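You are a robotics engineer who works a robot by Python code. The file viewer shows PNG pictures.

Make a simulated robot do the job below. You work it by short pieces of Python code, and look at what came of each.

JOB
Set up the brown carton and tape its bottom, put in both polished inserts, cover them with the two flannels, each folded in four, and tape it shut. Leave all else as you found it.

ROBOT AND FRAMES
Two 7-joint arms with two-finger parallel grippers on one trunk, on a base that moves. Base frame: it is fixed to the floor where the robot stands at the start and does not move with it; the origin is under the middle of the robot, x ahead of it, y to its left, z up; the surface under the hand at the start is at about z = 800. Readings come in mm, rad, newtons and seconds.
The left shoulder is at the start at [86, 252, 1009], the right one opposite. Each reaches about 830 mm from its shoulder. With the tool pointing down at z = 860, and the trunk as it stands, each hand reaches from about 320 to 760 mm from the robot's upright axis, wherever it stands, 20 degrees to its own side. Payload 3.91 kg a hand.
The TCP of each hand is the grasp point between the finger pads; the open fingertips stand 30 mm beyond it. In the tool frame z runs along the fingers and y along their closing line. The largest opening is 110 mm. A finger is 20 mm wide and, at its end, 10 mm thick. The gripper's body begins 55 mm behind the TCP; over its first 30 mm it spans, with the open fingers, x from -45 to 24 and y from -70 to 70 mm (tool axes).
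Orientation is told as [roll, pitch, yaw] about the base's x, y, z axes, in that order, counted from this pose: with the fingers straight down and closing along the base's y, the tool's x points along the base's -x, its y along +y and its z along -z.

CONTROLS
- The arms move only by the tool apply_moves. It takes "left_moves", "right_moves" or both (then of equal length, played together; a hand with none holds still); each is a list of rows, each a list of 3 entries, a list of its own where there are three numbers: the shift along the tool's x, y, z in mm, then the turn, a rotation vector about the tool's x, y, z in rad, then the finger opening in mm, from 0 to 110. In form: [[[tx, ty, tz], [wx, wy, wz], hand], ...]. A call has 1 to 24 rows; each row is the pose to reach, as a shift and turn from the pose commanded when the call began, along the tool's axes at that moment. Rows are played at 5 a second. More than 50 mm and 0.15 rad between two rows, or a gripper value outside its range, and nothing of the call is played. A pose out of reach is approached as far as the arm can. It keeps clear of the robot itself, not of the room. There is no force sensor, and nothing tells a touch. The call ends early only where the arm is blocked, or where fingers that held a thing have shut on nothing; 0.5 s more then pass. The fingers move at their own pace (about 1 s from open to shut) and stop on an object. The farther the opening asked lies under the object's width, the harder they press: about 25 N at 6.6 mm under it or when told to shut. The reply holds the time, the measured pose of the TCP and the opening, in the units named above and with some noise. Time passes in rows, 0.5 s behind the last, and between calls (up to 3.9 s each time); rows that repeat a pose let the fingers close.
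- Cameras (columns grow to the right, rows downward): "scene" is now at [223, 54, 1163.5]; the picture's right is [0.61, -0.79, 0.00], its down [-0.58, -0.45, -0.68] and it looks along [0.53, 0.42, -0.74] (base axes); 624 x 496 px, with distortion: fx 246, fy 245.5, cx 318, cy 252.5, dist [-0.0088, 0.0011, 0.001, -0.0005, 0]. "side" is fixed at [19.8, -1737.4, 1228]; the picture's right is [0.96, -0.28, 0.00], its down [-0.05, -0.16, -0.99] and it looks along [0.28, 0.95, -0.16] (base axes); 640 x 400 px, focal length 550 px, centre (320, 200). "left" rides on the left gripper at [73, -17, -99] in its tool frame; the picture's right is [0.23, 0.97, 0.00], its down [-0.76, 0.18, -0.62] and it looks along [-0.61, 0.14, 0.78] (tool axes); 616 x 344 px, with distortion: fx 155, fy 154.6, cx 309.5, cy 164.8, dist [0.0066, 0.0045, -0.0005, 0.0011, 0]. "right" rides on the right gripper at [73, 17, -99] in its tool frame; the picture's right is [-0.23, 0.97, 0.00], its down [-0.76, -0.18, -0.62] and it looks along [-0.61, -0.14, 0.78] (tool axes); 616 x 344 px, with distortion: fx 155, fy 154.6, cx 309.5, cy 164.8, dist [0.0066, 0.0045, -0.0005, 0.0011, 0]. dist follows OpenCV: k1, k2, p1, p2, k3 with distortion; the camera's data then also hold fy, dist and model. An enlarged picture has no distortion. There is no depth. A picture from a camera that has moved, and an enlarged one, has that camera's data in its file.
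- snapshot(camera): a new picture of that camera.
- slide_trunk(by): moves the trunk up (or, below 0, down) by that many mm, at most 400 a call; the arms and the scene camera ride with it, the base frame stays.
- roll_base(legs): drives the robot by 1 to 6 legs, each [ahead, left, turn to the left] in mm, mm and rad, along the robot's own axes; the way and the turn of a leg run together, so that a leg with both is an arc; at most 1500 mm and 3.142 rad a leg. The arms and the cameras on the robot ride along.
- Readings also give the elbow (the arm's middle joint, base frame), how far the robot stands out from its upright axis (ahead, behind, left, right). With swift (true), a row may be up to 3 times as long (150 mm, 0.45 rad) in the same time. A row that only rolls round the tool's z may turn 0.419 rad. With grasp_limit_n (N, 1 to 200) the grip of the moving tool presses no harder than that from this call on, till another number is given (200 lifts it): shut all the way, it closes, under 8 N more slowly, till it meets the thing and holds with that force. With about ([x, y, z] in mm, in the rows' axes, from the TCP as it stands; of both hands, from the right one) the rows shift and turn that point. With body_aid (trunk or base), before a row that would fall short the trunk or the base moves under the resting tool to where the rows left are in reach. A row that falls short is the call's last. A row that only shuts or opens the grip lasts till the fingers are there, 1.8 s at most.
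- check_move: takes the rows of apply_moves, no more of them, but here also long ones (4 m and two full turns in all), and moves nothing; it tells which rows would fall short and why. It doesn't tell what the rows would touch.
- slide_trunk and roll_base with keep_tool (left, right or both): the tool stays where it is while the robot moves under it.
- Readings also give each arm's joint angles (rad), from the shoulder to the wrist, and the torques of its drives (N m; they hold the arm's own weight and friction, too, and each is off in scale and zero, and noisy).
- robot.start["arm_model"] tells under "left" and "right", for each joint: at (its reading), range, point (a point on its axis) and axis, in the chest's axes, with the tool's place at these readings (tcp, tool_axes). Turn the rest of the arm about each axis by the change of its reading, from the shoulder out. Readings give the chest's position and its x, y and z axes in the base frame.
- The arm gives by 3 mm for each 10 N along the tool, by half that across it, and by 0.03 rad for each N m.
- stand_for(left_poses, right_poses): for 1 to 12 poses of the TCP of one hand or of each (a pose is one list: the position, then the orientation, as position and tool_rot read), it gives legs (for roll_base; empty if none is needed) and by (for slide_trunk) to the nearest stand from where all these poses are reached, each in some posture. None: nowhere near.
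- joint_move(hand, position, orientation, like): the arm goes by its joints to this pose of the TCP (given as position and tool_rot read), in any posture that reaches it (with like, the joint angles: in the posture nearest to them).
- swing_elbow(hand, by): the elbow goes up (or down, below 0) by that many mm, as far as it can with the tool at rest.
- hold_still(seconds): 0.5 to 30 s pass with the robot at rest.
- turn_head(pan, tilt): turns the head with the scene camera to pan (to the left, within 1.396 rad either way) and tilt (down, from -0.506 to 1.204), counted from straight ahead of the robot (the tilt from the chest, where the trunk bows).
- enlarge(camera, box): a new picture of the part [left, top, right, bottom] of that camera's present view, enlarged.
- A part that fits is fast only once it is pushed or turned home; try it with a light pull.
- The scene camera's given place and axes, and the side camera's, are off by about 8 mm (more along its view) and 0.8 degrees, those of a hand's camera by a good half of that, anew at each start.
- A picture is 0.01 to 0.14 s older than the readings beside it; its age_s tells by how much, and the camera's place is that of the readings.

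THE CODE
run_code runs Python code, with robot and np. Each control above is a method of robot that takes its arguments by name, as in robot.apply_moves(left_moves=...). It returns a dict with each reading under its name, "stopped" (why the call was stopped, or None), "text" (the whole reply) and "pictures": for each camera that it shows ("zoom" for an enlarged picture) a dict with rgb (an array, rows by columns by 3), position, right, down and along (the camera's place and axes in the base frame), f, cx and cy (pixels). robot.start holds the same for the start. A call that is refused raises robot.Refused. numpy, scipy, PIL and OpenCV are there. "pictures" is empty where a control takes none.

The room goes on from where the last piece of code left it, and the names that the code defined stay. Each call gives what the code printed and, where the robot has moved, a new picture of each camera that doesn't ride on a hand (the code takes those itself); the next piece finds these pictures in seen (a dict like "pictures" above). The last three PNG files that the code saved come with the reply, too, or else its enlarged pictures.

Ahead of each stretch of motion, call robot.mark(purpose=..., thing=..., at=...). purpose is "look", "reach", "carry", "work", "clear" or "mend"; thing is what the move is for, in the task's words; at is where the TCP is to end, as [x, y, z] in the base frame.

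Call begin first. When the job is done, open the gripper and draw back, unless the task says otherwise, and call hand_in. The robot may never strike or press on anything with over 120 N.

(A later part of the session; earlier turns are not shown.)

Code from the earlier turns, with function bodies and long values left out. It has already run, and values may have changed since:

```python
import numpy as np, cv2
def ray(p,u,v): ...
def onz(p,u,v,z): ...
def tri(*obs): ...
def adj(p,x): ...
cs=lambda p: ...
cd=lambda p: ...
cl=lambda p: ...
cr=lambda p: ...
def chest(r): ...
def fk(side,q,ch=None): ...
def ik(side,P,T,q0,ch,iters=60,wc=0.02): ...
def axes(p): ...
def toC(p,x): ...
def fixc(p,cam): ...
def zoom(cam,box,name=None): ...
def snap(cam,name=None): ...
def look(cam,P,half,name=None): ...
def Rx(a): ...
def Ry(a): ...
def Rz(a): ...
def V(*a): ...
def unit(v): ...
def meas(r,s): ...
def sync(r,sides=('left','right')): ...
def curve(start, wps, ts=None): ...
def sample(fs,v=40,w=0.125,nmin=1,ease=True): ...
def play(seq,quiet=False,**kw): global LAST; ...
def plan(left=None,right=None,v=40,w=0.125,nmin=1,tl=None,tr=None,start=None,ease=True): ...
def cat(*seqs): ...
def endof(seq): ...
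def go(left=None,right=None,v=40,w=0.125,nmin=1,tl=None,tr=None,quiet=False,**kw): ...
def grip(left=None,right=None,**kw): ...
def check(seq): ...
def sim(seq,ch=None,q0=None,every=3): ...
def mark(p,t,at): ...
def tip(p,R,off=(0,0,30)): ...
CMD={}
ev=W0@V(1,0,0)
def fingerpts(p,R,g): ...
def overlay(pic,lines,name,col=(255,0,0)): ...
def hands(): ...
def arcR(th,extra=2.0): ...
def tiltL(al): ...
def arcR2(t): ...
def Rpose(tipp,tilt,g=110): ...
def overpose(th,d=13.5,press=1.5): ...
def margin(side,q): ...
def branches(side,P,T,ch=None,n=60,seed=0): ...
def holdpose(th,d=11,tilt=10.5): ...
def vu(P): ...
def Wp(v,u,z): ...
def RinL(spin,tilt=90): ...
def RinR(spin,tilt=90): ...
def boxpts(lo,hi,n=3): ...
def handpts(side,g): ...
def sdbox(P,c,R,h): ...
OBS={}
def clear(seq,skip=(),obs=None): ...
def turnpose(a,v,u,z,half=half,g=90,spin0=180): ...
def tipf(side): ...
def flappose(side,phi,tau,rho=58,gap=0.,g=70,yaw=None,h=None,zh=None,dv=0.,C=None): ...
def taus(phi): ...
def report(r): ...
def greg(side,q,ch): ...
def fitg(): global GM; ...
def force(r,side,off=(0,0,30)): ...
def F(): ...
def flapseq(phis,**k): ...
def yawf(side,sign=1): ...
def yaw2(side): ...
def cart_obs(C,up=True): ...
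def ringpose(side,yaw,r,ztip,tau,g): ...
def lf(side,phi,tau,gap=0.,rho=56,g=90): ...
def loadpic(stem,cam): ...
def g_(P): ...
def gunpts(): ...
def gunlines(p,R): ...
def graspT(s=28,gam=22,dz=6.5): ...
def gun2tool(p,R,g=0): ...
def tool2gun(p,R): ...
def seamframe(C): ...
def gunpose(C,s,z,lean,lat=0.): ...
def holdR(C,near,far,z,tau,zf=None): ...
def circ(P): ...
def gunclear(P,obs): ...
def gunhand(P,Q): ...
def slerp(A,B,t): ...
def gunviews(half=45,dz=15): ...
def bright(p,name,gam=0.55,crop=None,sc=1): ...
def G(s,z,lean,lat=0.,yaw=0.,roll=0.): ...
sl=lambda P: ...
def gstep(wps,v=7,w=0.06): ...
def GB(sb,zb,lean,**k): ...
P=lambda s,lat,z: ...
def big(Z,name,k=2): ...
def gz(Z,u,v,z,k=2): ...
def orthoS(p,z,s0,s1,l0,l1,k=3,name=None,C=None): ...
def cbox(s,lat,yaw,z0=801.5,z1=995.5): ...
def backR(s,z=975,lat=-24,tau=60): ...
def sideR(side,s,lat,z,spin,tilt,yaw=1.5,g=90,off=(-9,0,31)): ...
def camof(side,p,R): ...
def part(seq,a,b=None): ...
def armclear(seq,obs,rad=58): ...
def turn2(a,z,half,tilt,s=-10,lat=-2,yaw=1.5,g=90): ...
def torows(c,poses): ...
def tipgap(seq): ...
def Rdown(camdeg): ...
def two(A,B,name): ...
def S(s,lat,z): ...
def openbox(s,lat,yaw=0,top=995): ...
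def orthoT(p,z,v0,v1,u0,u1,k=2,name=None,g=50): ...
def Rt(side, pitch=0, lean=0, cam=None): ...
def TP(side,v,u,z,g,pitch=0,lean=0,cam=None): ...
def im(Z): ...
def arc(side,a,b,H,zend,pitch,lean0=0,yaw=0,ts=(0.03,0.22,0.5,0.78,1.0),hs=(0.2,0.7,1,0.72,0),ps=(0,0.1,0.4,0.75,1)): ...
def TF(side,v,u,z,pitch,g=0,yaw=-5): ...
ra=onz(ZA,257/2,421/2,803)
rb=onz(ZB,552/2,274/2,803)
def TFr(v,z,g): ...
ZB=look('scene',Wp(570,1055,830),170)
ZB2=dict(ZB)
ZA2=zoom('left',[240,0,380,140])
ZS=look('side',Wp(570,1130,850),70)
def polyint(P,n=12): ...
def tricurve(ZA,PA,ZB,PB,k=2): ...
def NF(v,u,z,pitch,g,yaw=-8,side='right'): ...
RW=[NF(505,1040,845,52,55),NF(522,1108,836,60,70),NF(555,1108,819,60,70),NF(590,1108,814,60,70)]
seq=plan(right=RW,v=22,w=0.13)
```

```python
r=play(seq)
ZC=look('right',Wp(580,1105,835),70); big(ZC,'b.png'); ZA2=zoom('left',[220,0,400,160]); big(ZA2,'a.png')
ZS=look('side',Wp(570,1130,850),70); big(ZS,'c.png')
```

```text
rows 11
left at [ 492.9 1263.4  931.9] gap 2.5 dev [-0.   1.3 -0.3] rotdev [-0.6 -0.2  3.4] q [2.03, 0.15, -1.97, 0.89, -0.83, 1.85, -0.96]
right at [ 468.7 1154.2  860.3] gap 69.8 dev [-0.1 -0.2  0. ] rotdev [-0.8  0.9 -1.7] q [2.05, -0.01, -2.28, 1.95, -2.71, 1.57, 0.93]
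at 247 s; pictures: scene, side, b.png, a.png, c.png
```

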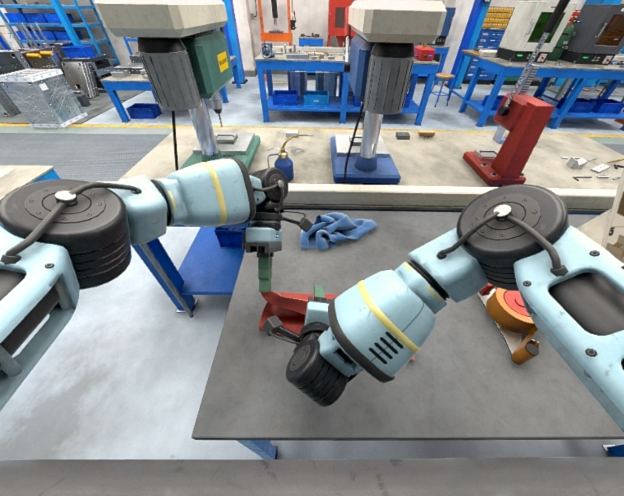

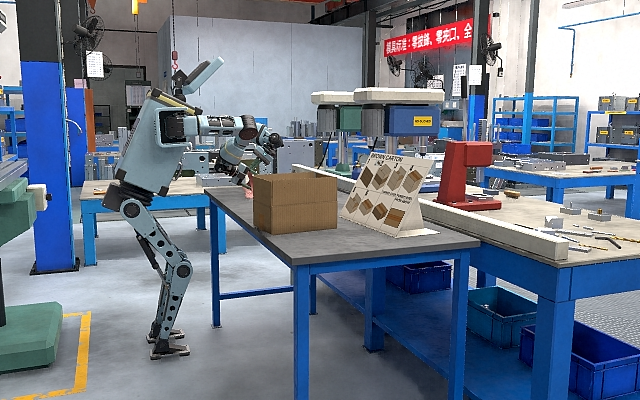

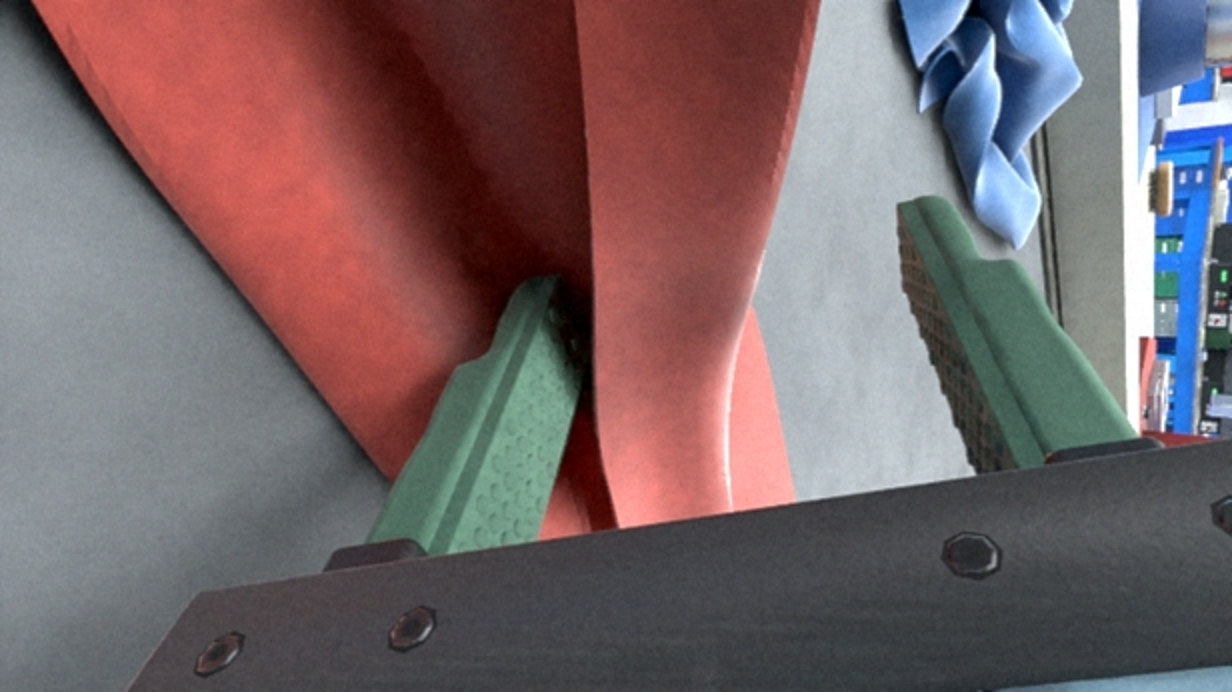

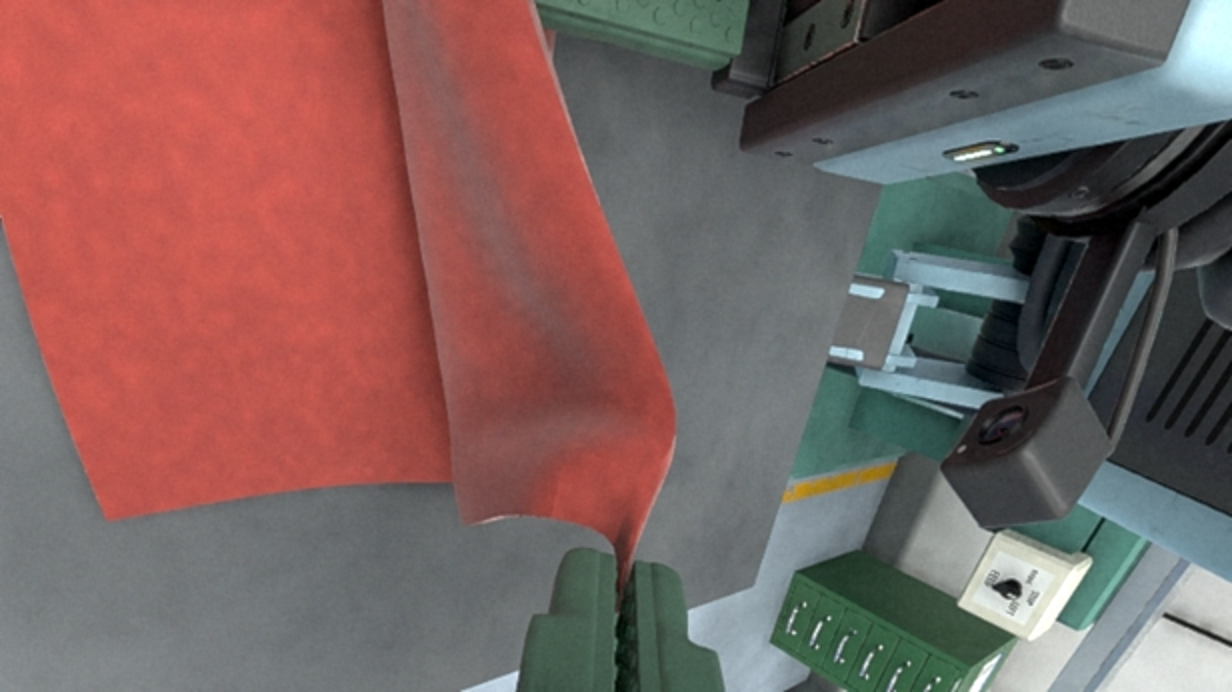

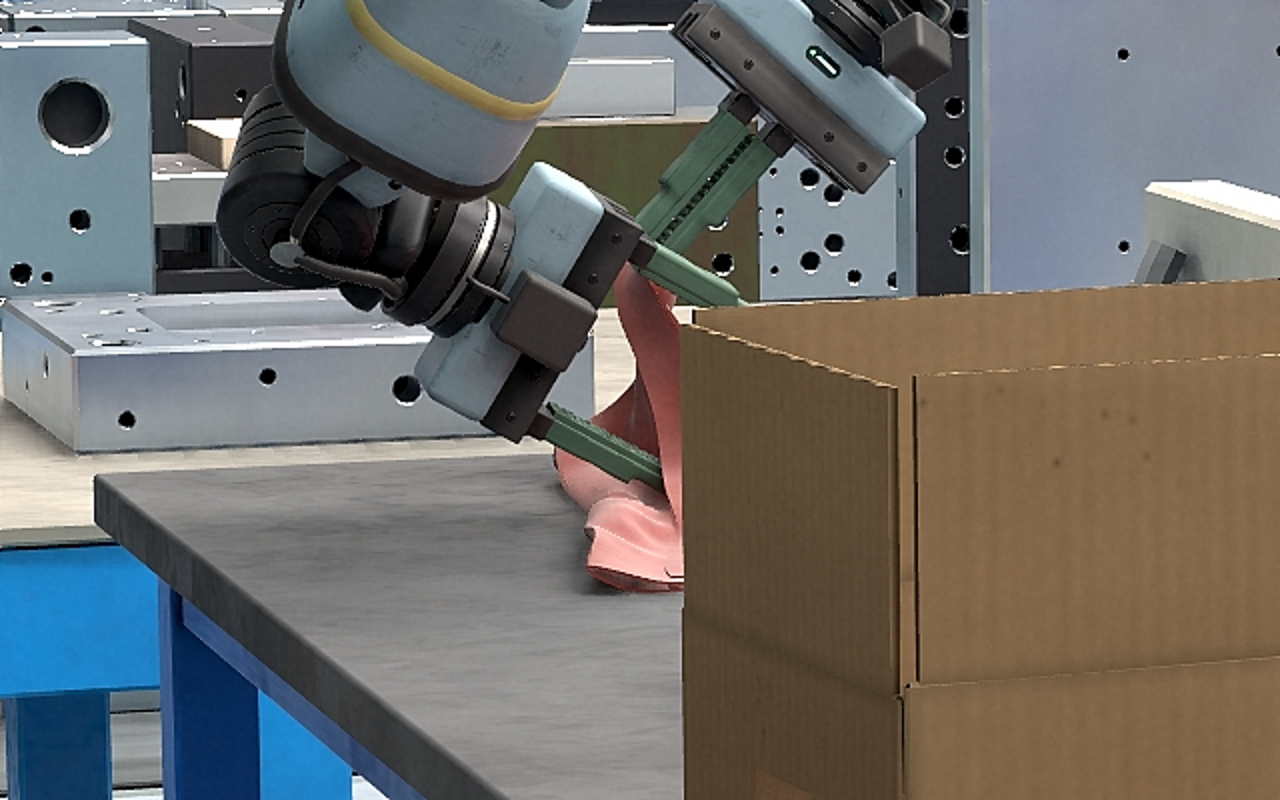

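```python
print('edge'); tricurve(ZA2,[(535,5),(560,95),(590,190),(630,290),(672,410)],ZC,[(575,0),(585,130),(592,300),(597,420),(618,525)])
print('crest'); tricurve(ZA2,[(385,5),(402,130),(425,270),(445,420)],ZC,[(820,0),(795,130),(757,280),(730,390),(730,510)]);
pr=snap('right'); big(pr,'a.png'); print(vu(pr['position']))
```

```text
edge
[ 573. 1116.  841.] 0.1
[ 572. 1129.  850.] 0.1
[ 570. 1143.  861.] 0.3
[ 567. 1158.  873.] 0.0
[ 560. 1173.  886.] 13.4
crest
[ 618. 1126.  865.] 0.3
[ 620. 1140.  872.] 0.0
[ 618. 1153.  878.] 9.0
[ 616. 1164.  883.] 30.8
[ 508.  1172.4  933.6]
at 247 s; pictures: a.png
```

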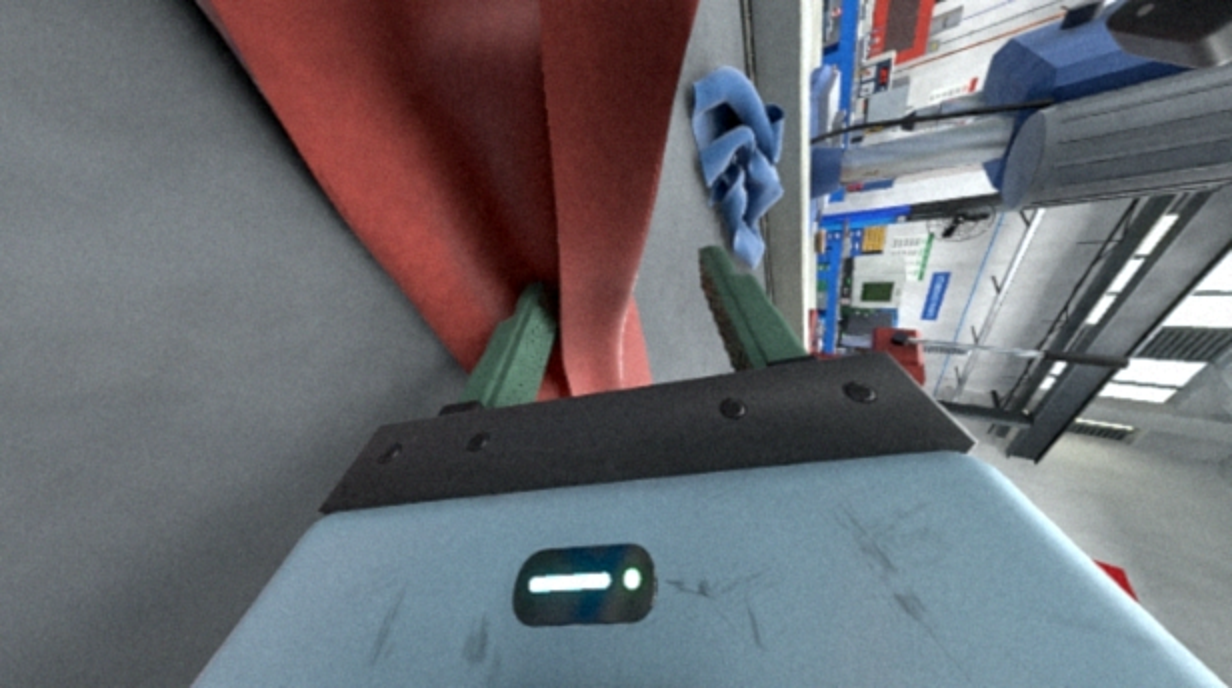

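```python
rows=[NF(595,1108,823,59,66),NF(599,1108,832,57,52),NF(599,1108,833,55,34),NF(599,1108,833,55,16),NF(599,1108,833,55,0),NF(599,1108,833,55,0)]
Wl=TF('left',604,1208,893,-42,0,yaw=-5)
seq={'right':rows,'left':plan(left=[Wl],nmin=len(rows))['left']}
r=play(seq,grasp_limit_n=7)
ZC=look('right',Wp(595,1105,835),70); big(ZC,'b.png'); ZA2=zoom('left',[220,0,400,160]); big(ZA2,'a.png')
```

```text
rows 6
left at [ 504.6 1264.3  917.1] gap 2.5 dev [-0.3  1.  -0.1] rotdev [-0.7  1.8  4.3] q [1.99, 0.1, -1.98, 0.76, -0.85, 1.88, -1.02]
right at [ 461.5 1159.1  851.6] gap 46.2 dev [-0.   0.5 -0. ] rotdev [-0.3  4.3 -1. ] q [2.05, -0.01, -2.25, 1.94, -2.64, 1.5, 0.9]
at 250 s; pictures: scene, side, b.png, a.png
```

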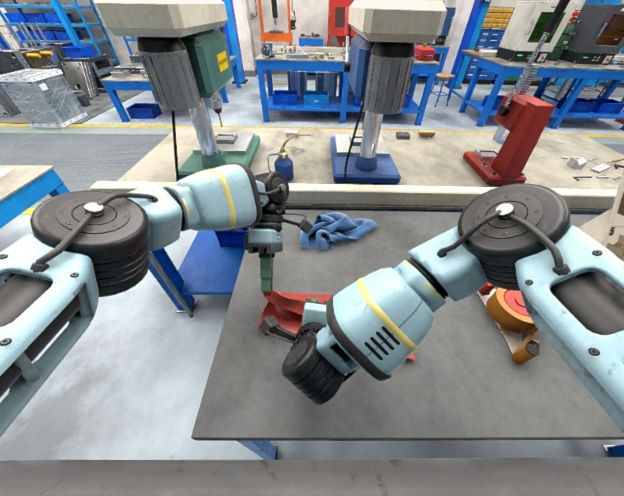

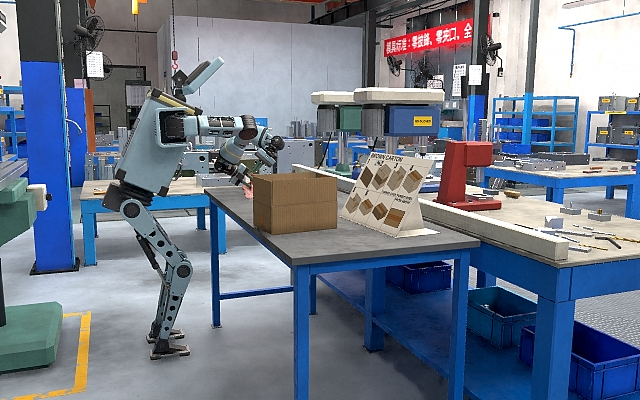

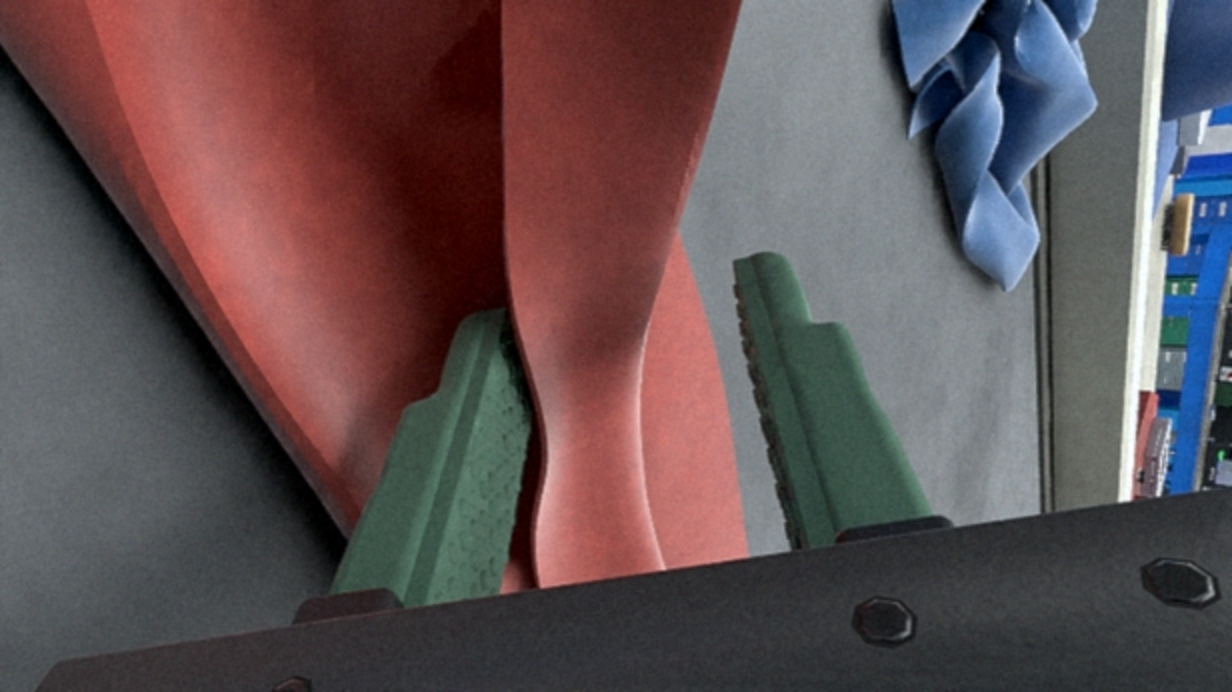

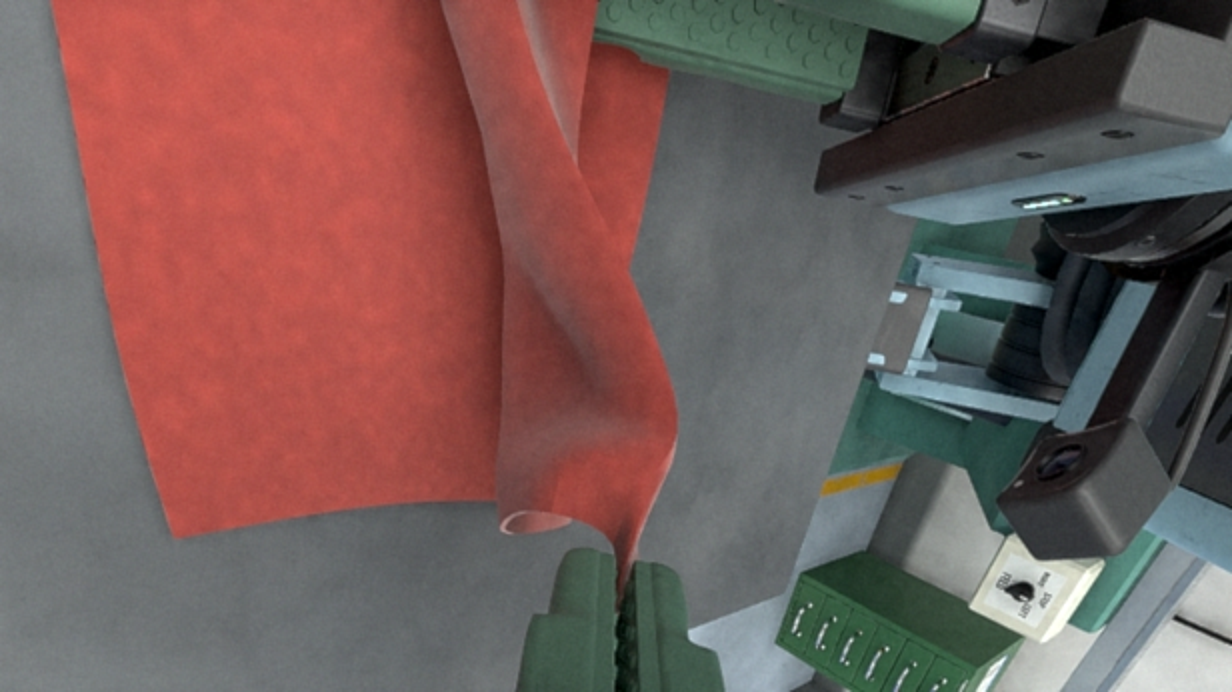

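```python
r=robot.snapshot(camera='right'); print(r['t'],r.get('right_finger_gap'))
ZC=look('right',Wp(595,1105,830),60); big(ZC,'b.png'); ZA2=zoom('left',[240,0,380,100]); big(ZA2,'a.png')
```

```text
Traceback (most recent call last):
  File "code178", line 2, in <module>
    r=robot.snapshot(camera='right'); print(r['t'],r.get('right_finger_gap'))
                                            ~^^^^^
KeyError: 't'
at 250 s; pictures: none, as the robot has not moved
```

```python
print(r['text'][:700])
ZC=look('right',Wp(595,1105,830),60); big(ZC,'b.png'); ZA2=zoom('left',[240,0,380,100]); big(ZA2,'a.png')
```

```text
taken
at 250 s; pictures: b.png, a.png
```

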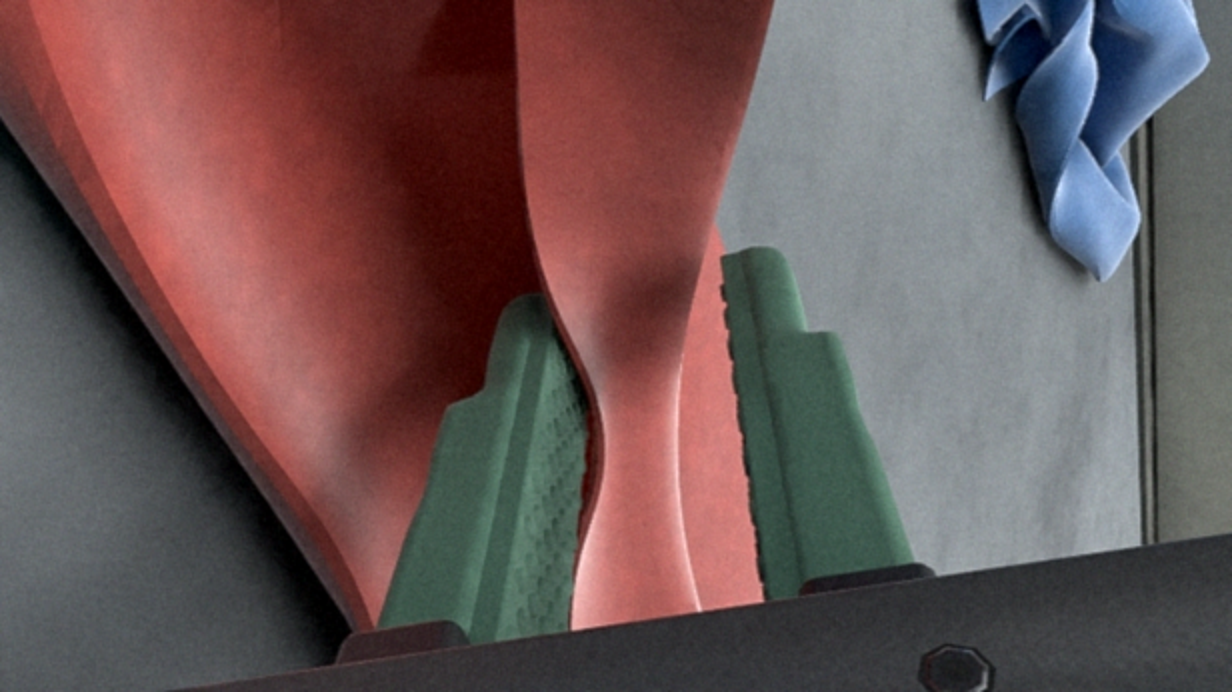

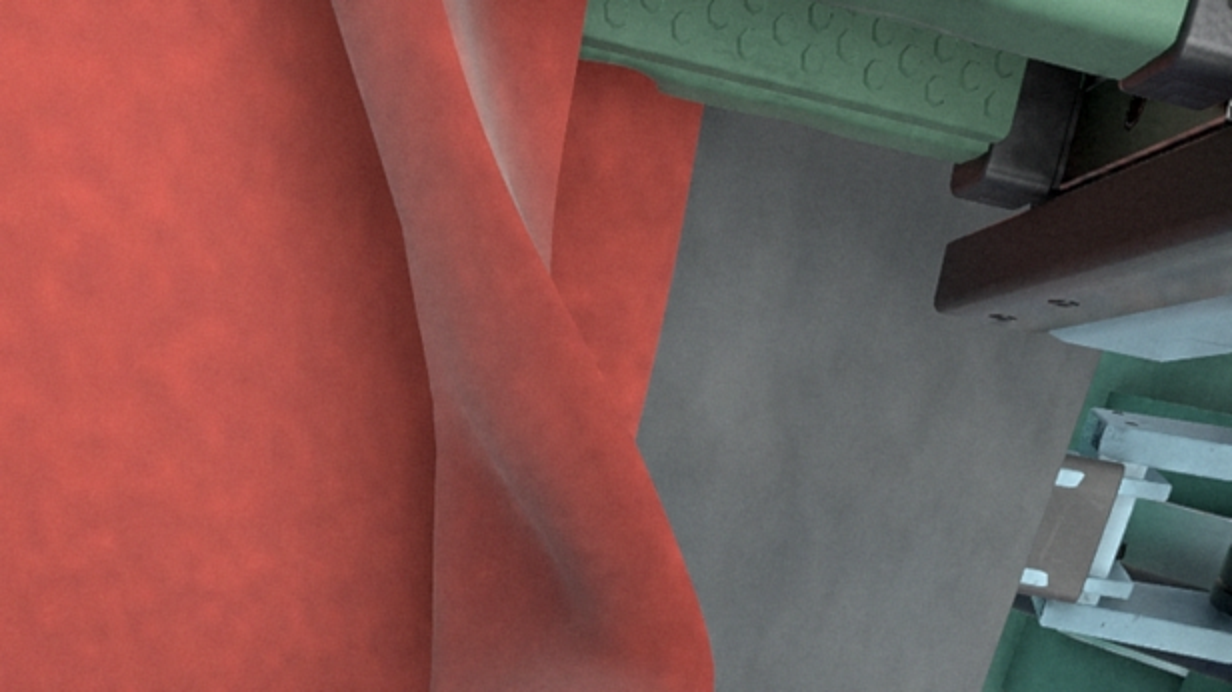

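```python
r=play({'right':[NF(602,1108,831,55,0)]},grasp_limit_n=12)
ZC=look('right',Wp(595,1105,830),60); big(ZC,'b.png'); ZA2=zoom('left',[240,0,380,100]); big(ZA2,'a.png')
```

```text
rows 1
left at [ 504.7 1264.2  917.1] gap 2.5 dev [-0.2  0.9 -0.1] rotdev [-0.6 -0.2  3.4] q [1.99, 0.1, -1.98, 0.76, -0.85, 1.88, -1.02]
right at [ 464.2 1159.1  850.1] gap 10.5 dev [-0.3  0.2  0.5] rotdev [-0.3  4.3 -1. ] q [2.05, -0.01, -2.25, 1.94, -2.64, 1.5, 0.9]
at 251 s; pictures: scene, side, b.png, a.png
```

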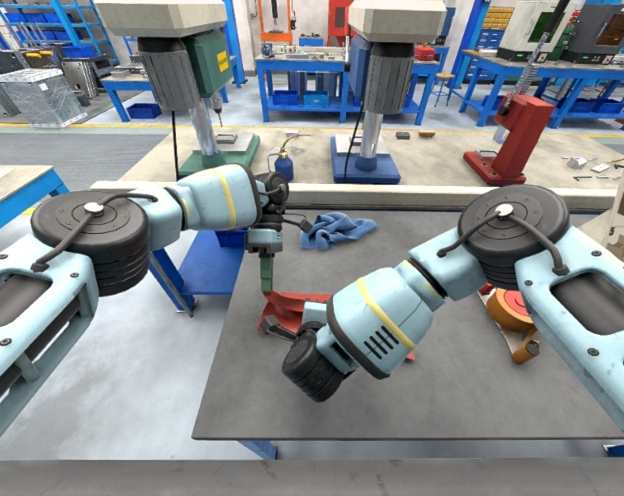

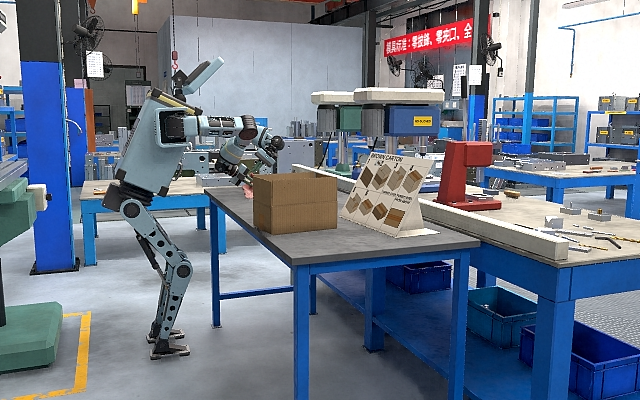

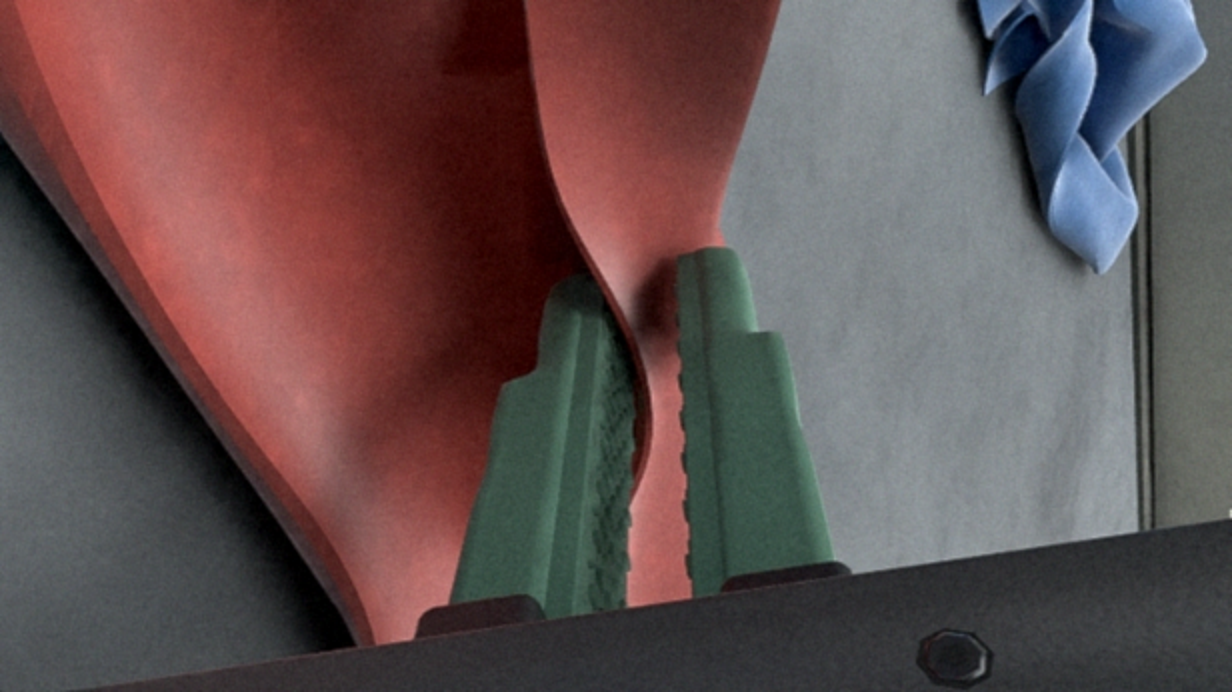

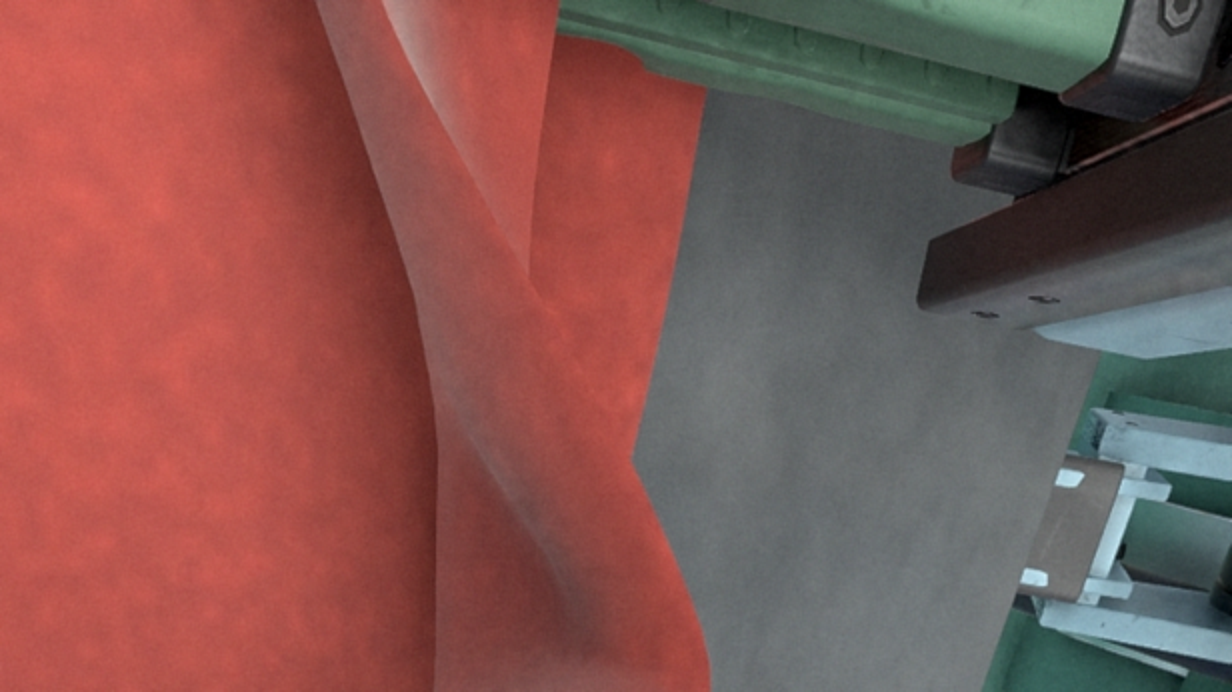

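```python
RW=[NF(600,1100,838,42,0),NF(594,1092,840,28,0)]
Wl=TF('left',618,1200,872,-42,0,yaw=-5)
seq=plan(left=[Wl],right=RW,v=10,w=0.1); clear(seq,obs={'table':OBS['table']}); check(seq)
r=play(seq)
ZC=look('right',Wp(595,1075,825),80); big(ZC,'b.png'); ZA2=snap('left'); big(ZA2,'a.png')
ZB=look('scene',Wp(570,1055,830),170); big(ZB,'c.png')
```

```text
left {}
right {'table/f': (24, 0), 'table/body': (29, 0)}
hand-hand 39 5
left 6 every row is in reach
right 6 every row is in reach
rows 6
left at [ 519.2 1257.6  895.9] gap 2.5 dev [-0.4  0.9 -0.3] rotdev [-0.7  1.8  3.3] q [1.92, -0.03, -2.0, 0.5, -0.88, 1.94, -1.14]
right at [ 469.5 1143.3  868.5] gap 2.0 dev [ 0.1  0.  -0.2] rotdev [ 0.7  4.6 -0.2] q [2.16, 0.17, -2.09, 1.89, -2.11, 1.18, 0.5]
at 253 s; pictures: scene, side, b.png, a.png, c.png
```

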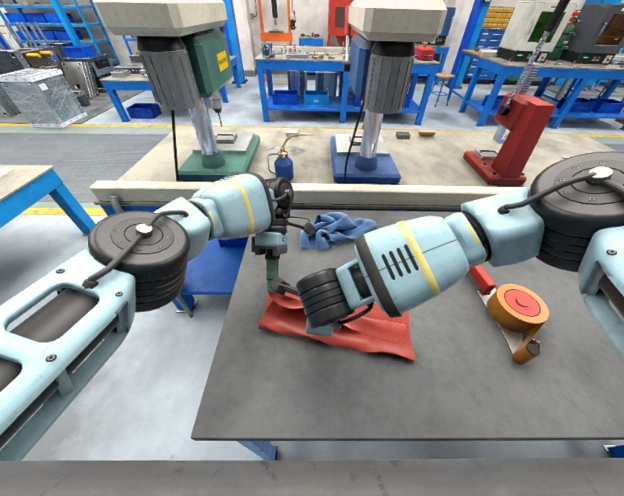

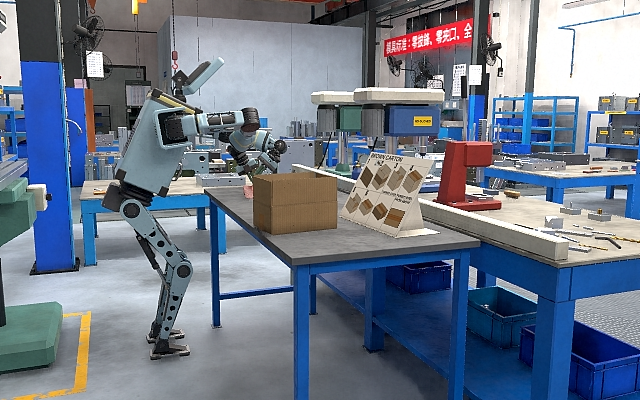

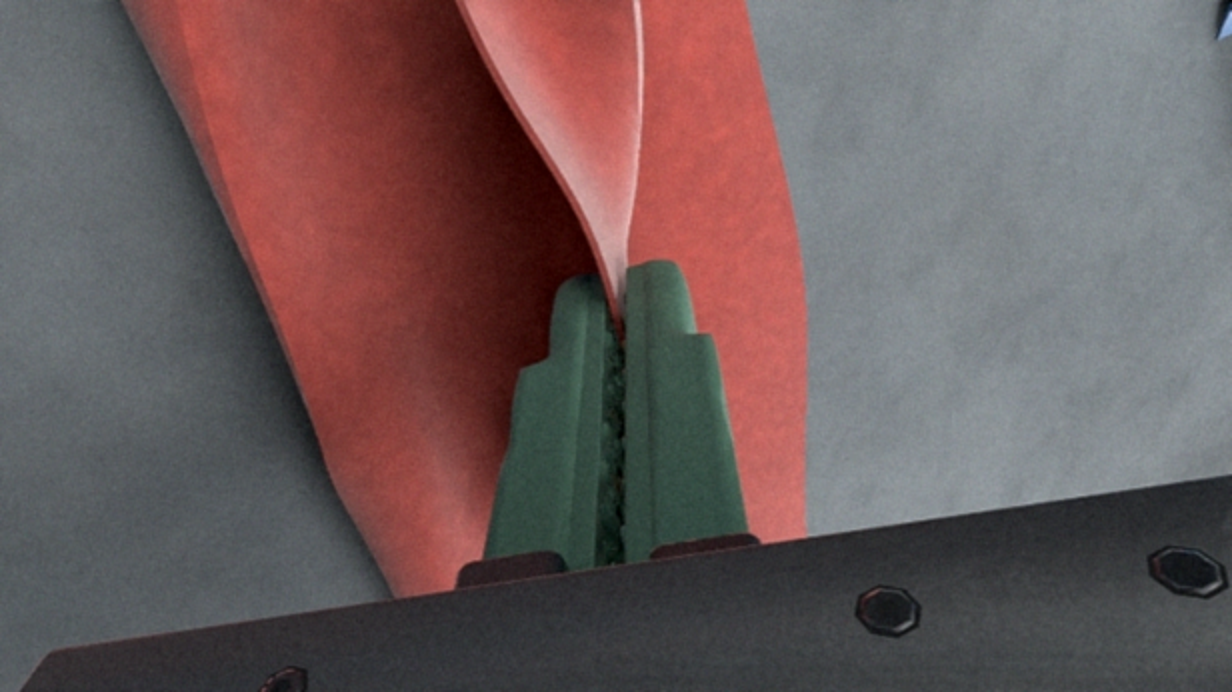

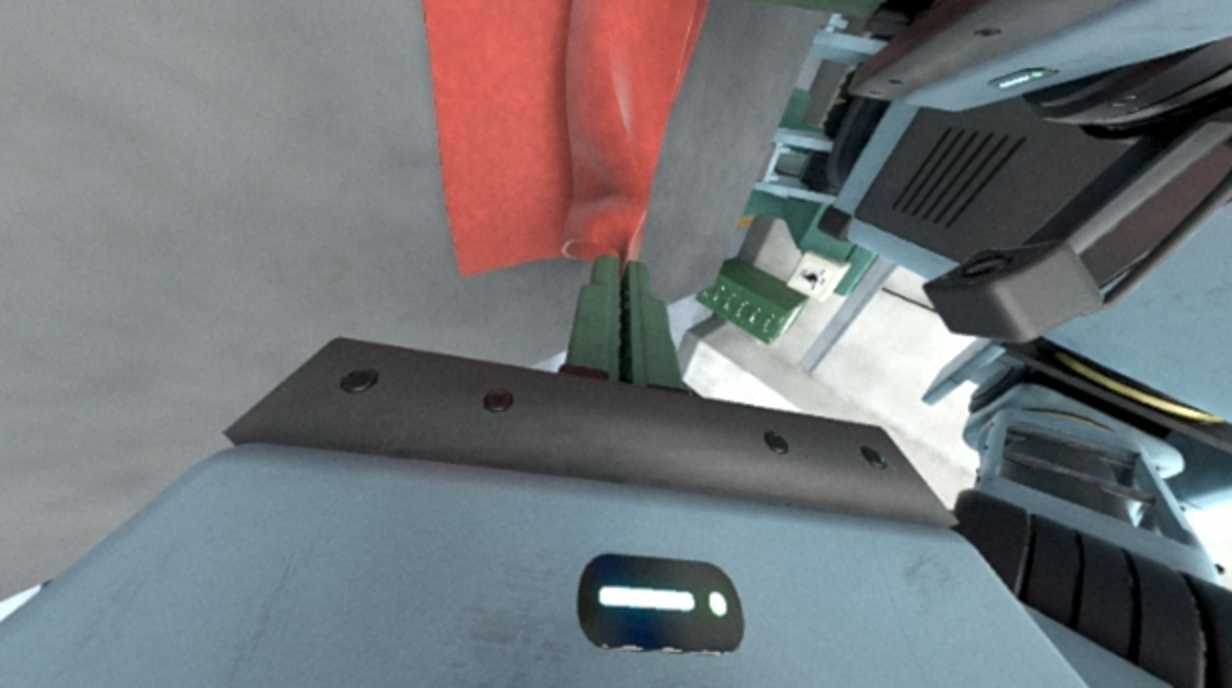

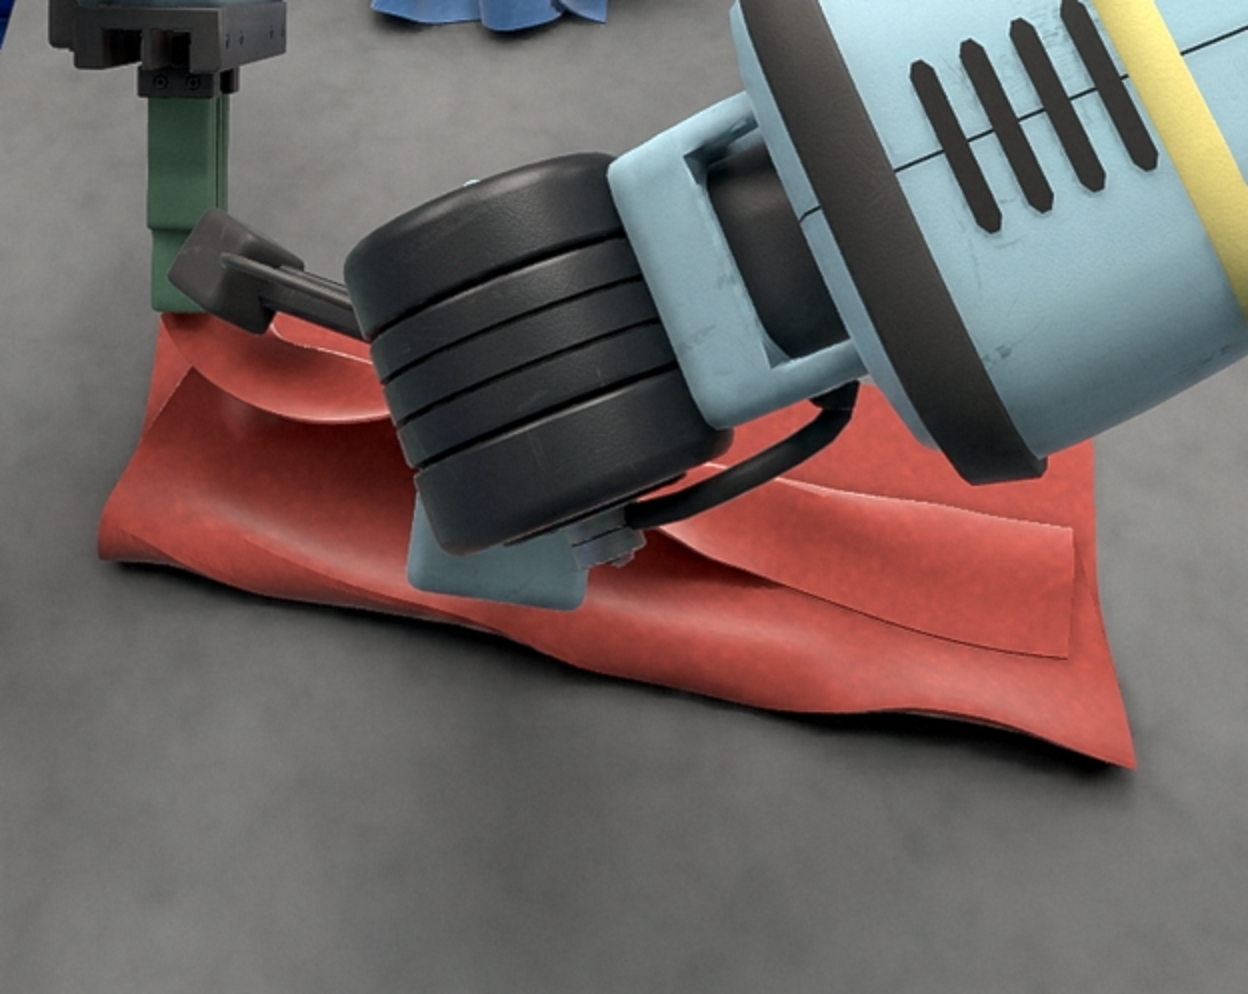

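```python
ZB2=dict(ZB); ZB2['position']=np.array(ZB['position'])+(ra-rb)
for b in [(700,462),(850,497),(1073,528),(1067,657),(900,622),(780,587)]: print(b,np.round(vu(onz(ZB2,b[0]/2,b[1]/2,810))))
seq={'right':[NF(594,1092,838,28,14),NF(597,1091,826,28,16),NF(599,1088,815,28,16),NF(598,1070,812,27,16),NF(595,1048,811,25,16),NF(591,1025,811,22,16)]}
r=play(seq)
ZC=look('right',Wp(590,1000,815),80); big(ZC,'b.png')
ZB=look('scene',Wp(570,1055,830),170); big(ZB,'c.png')
```

```text
(700, 462) [ 597. 1018.  810.]
(850, 497) [583. 966. 810.]
(1073, 528) [571. 888. 810.]
(1067, 657) [524. 902. 810.]
(900, 622) [536. 956. 810.]
(780, 587) [548. 995. 810.]
rows 6
left at [ 519.3 1258.   896. ] gap 2.5 dev [-0.3  1.3 -0.2] rotdev [-0.7  1.8  3.3] q [1.92, -0.03, -2.0, 0.49, -0.88, 1.94, -1.14]
right at [ 482.6 1076.5  844. ] gap 16.0 dev [-0.9  0.3 -0.1] rotdev [-0.2 -0.4 -1.4] q [2.15, 0.34, -2.16, 1.93, -2.08, 1.06, 0.36]
at 254 s; pictures: scene, side, b.png, c.png
```

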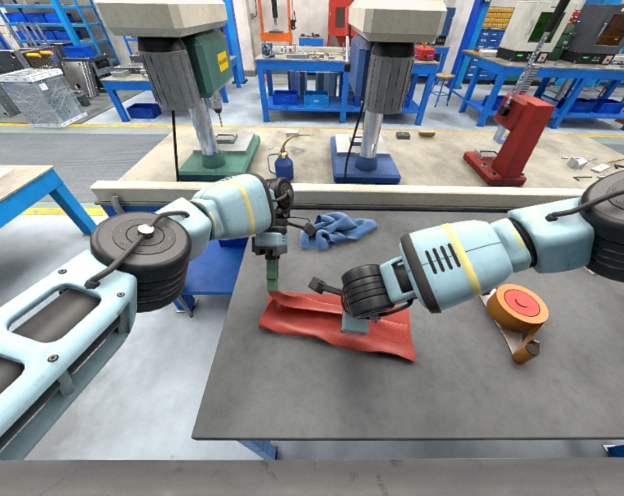

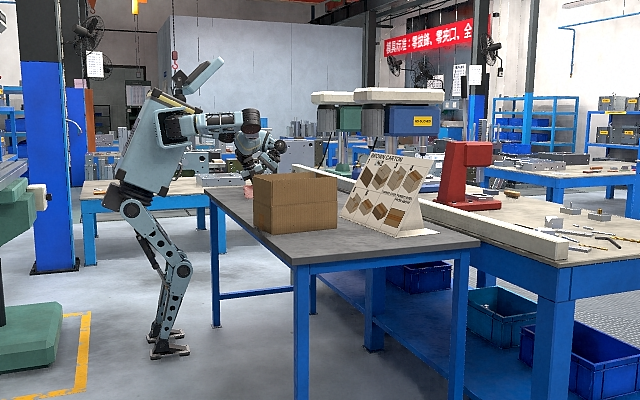

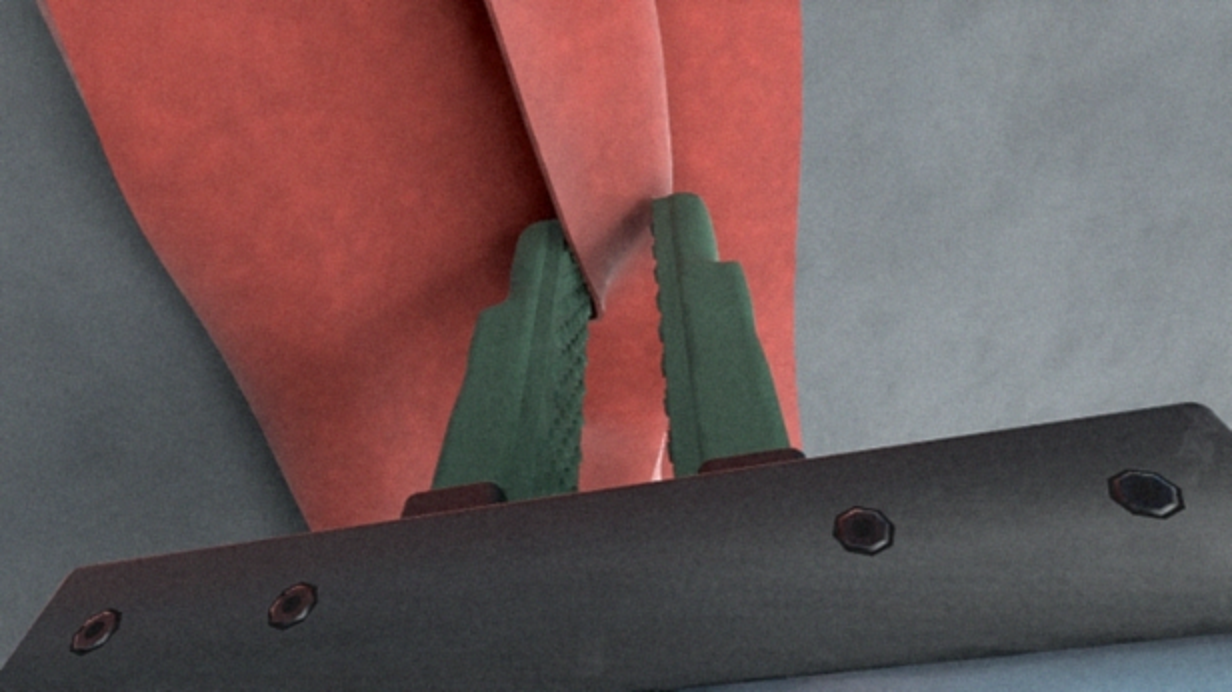

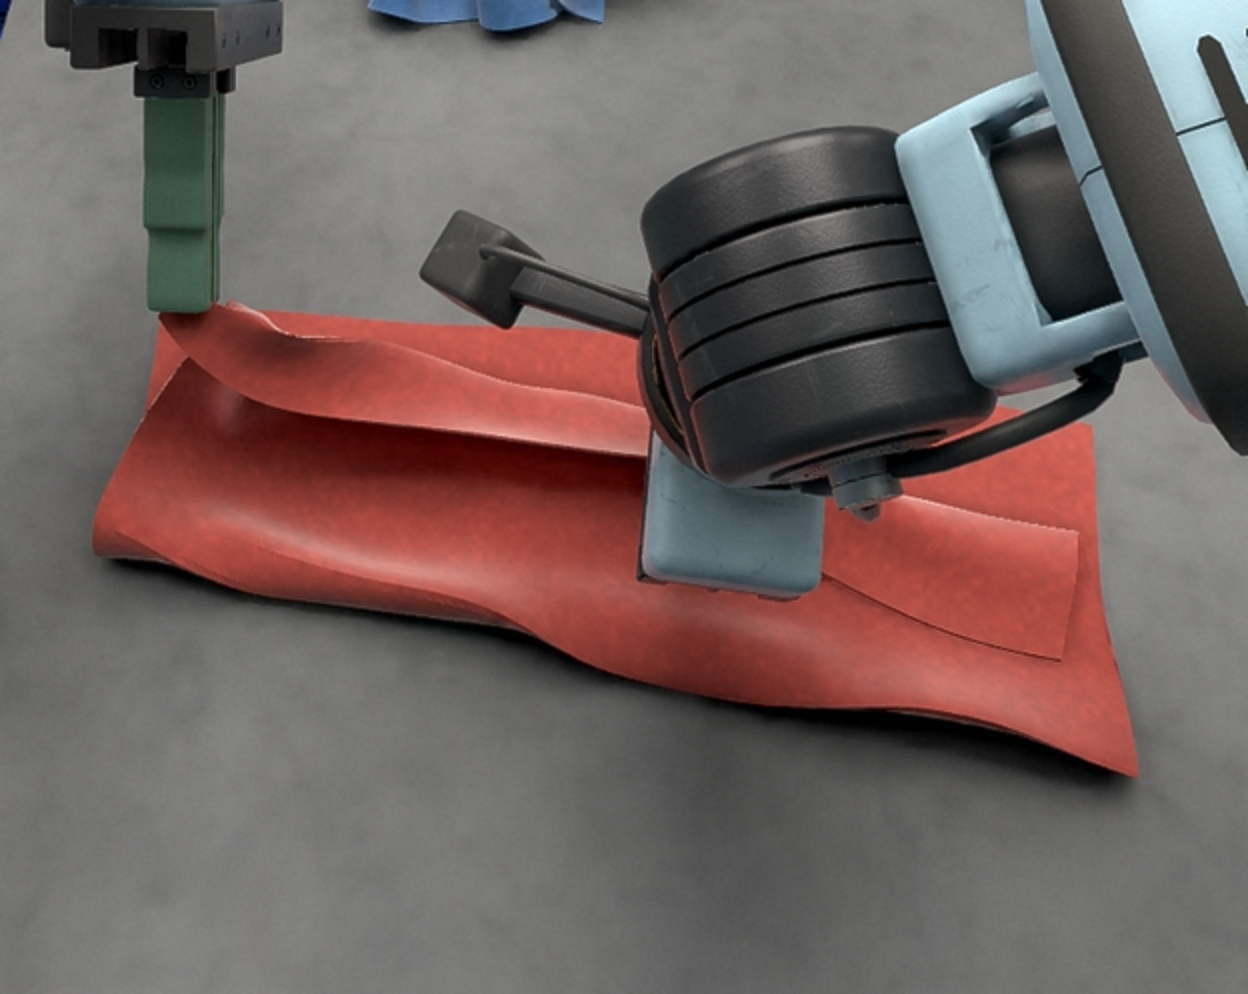

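```python
seq={'right':[NF(586,1003,810,19,16),NF(581,980,809.5,16,16),NF(576,957,809,13,16),NF(571,935,808.5,10,16),NF(567,917,808,8,16)]}
r=play(seq)
ZC=look('right',Wp(570,905,815),60); big(ZC,'b.png')
ZB=look('scene',Wp(570,1055,830),170); big(ZB,'c.png')
```

```text
rows 5
left at [ 519.3 1257.8  895.9] gap 2.5 dev [-0.3  1.1 -0.3] rotdev [-0.6 -0.2  3.4] q [1.91, -0.04, -2.0, 0.48, -0.89, 1.94, -1.15]
right at [477.8 967.4 841.1] gap 16.0 dev [-0.4  0.2 -0.2] rotdev [3.7 2.1 2.4] q [2.16, 0.65, -2.18, 1.96, -1.8, 1.02, -0.07]
at 256 s; pictures: scene, side, b.png, c.png
```

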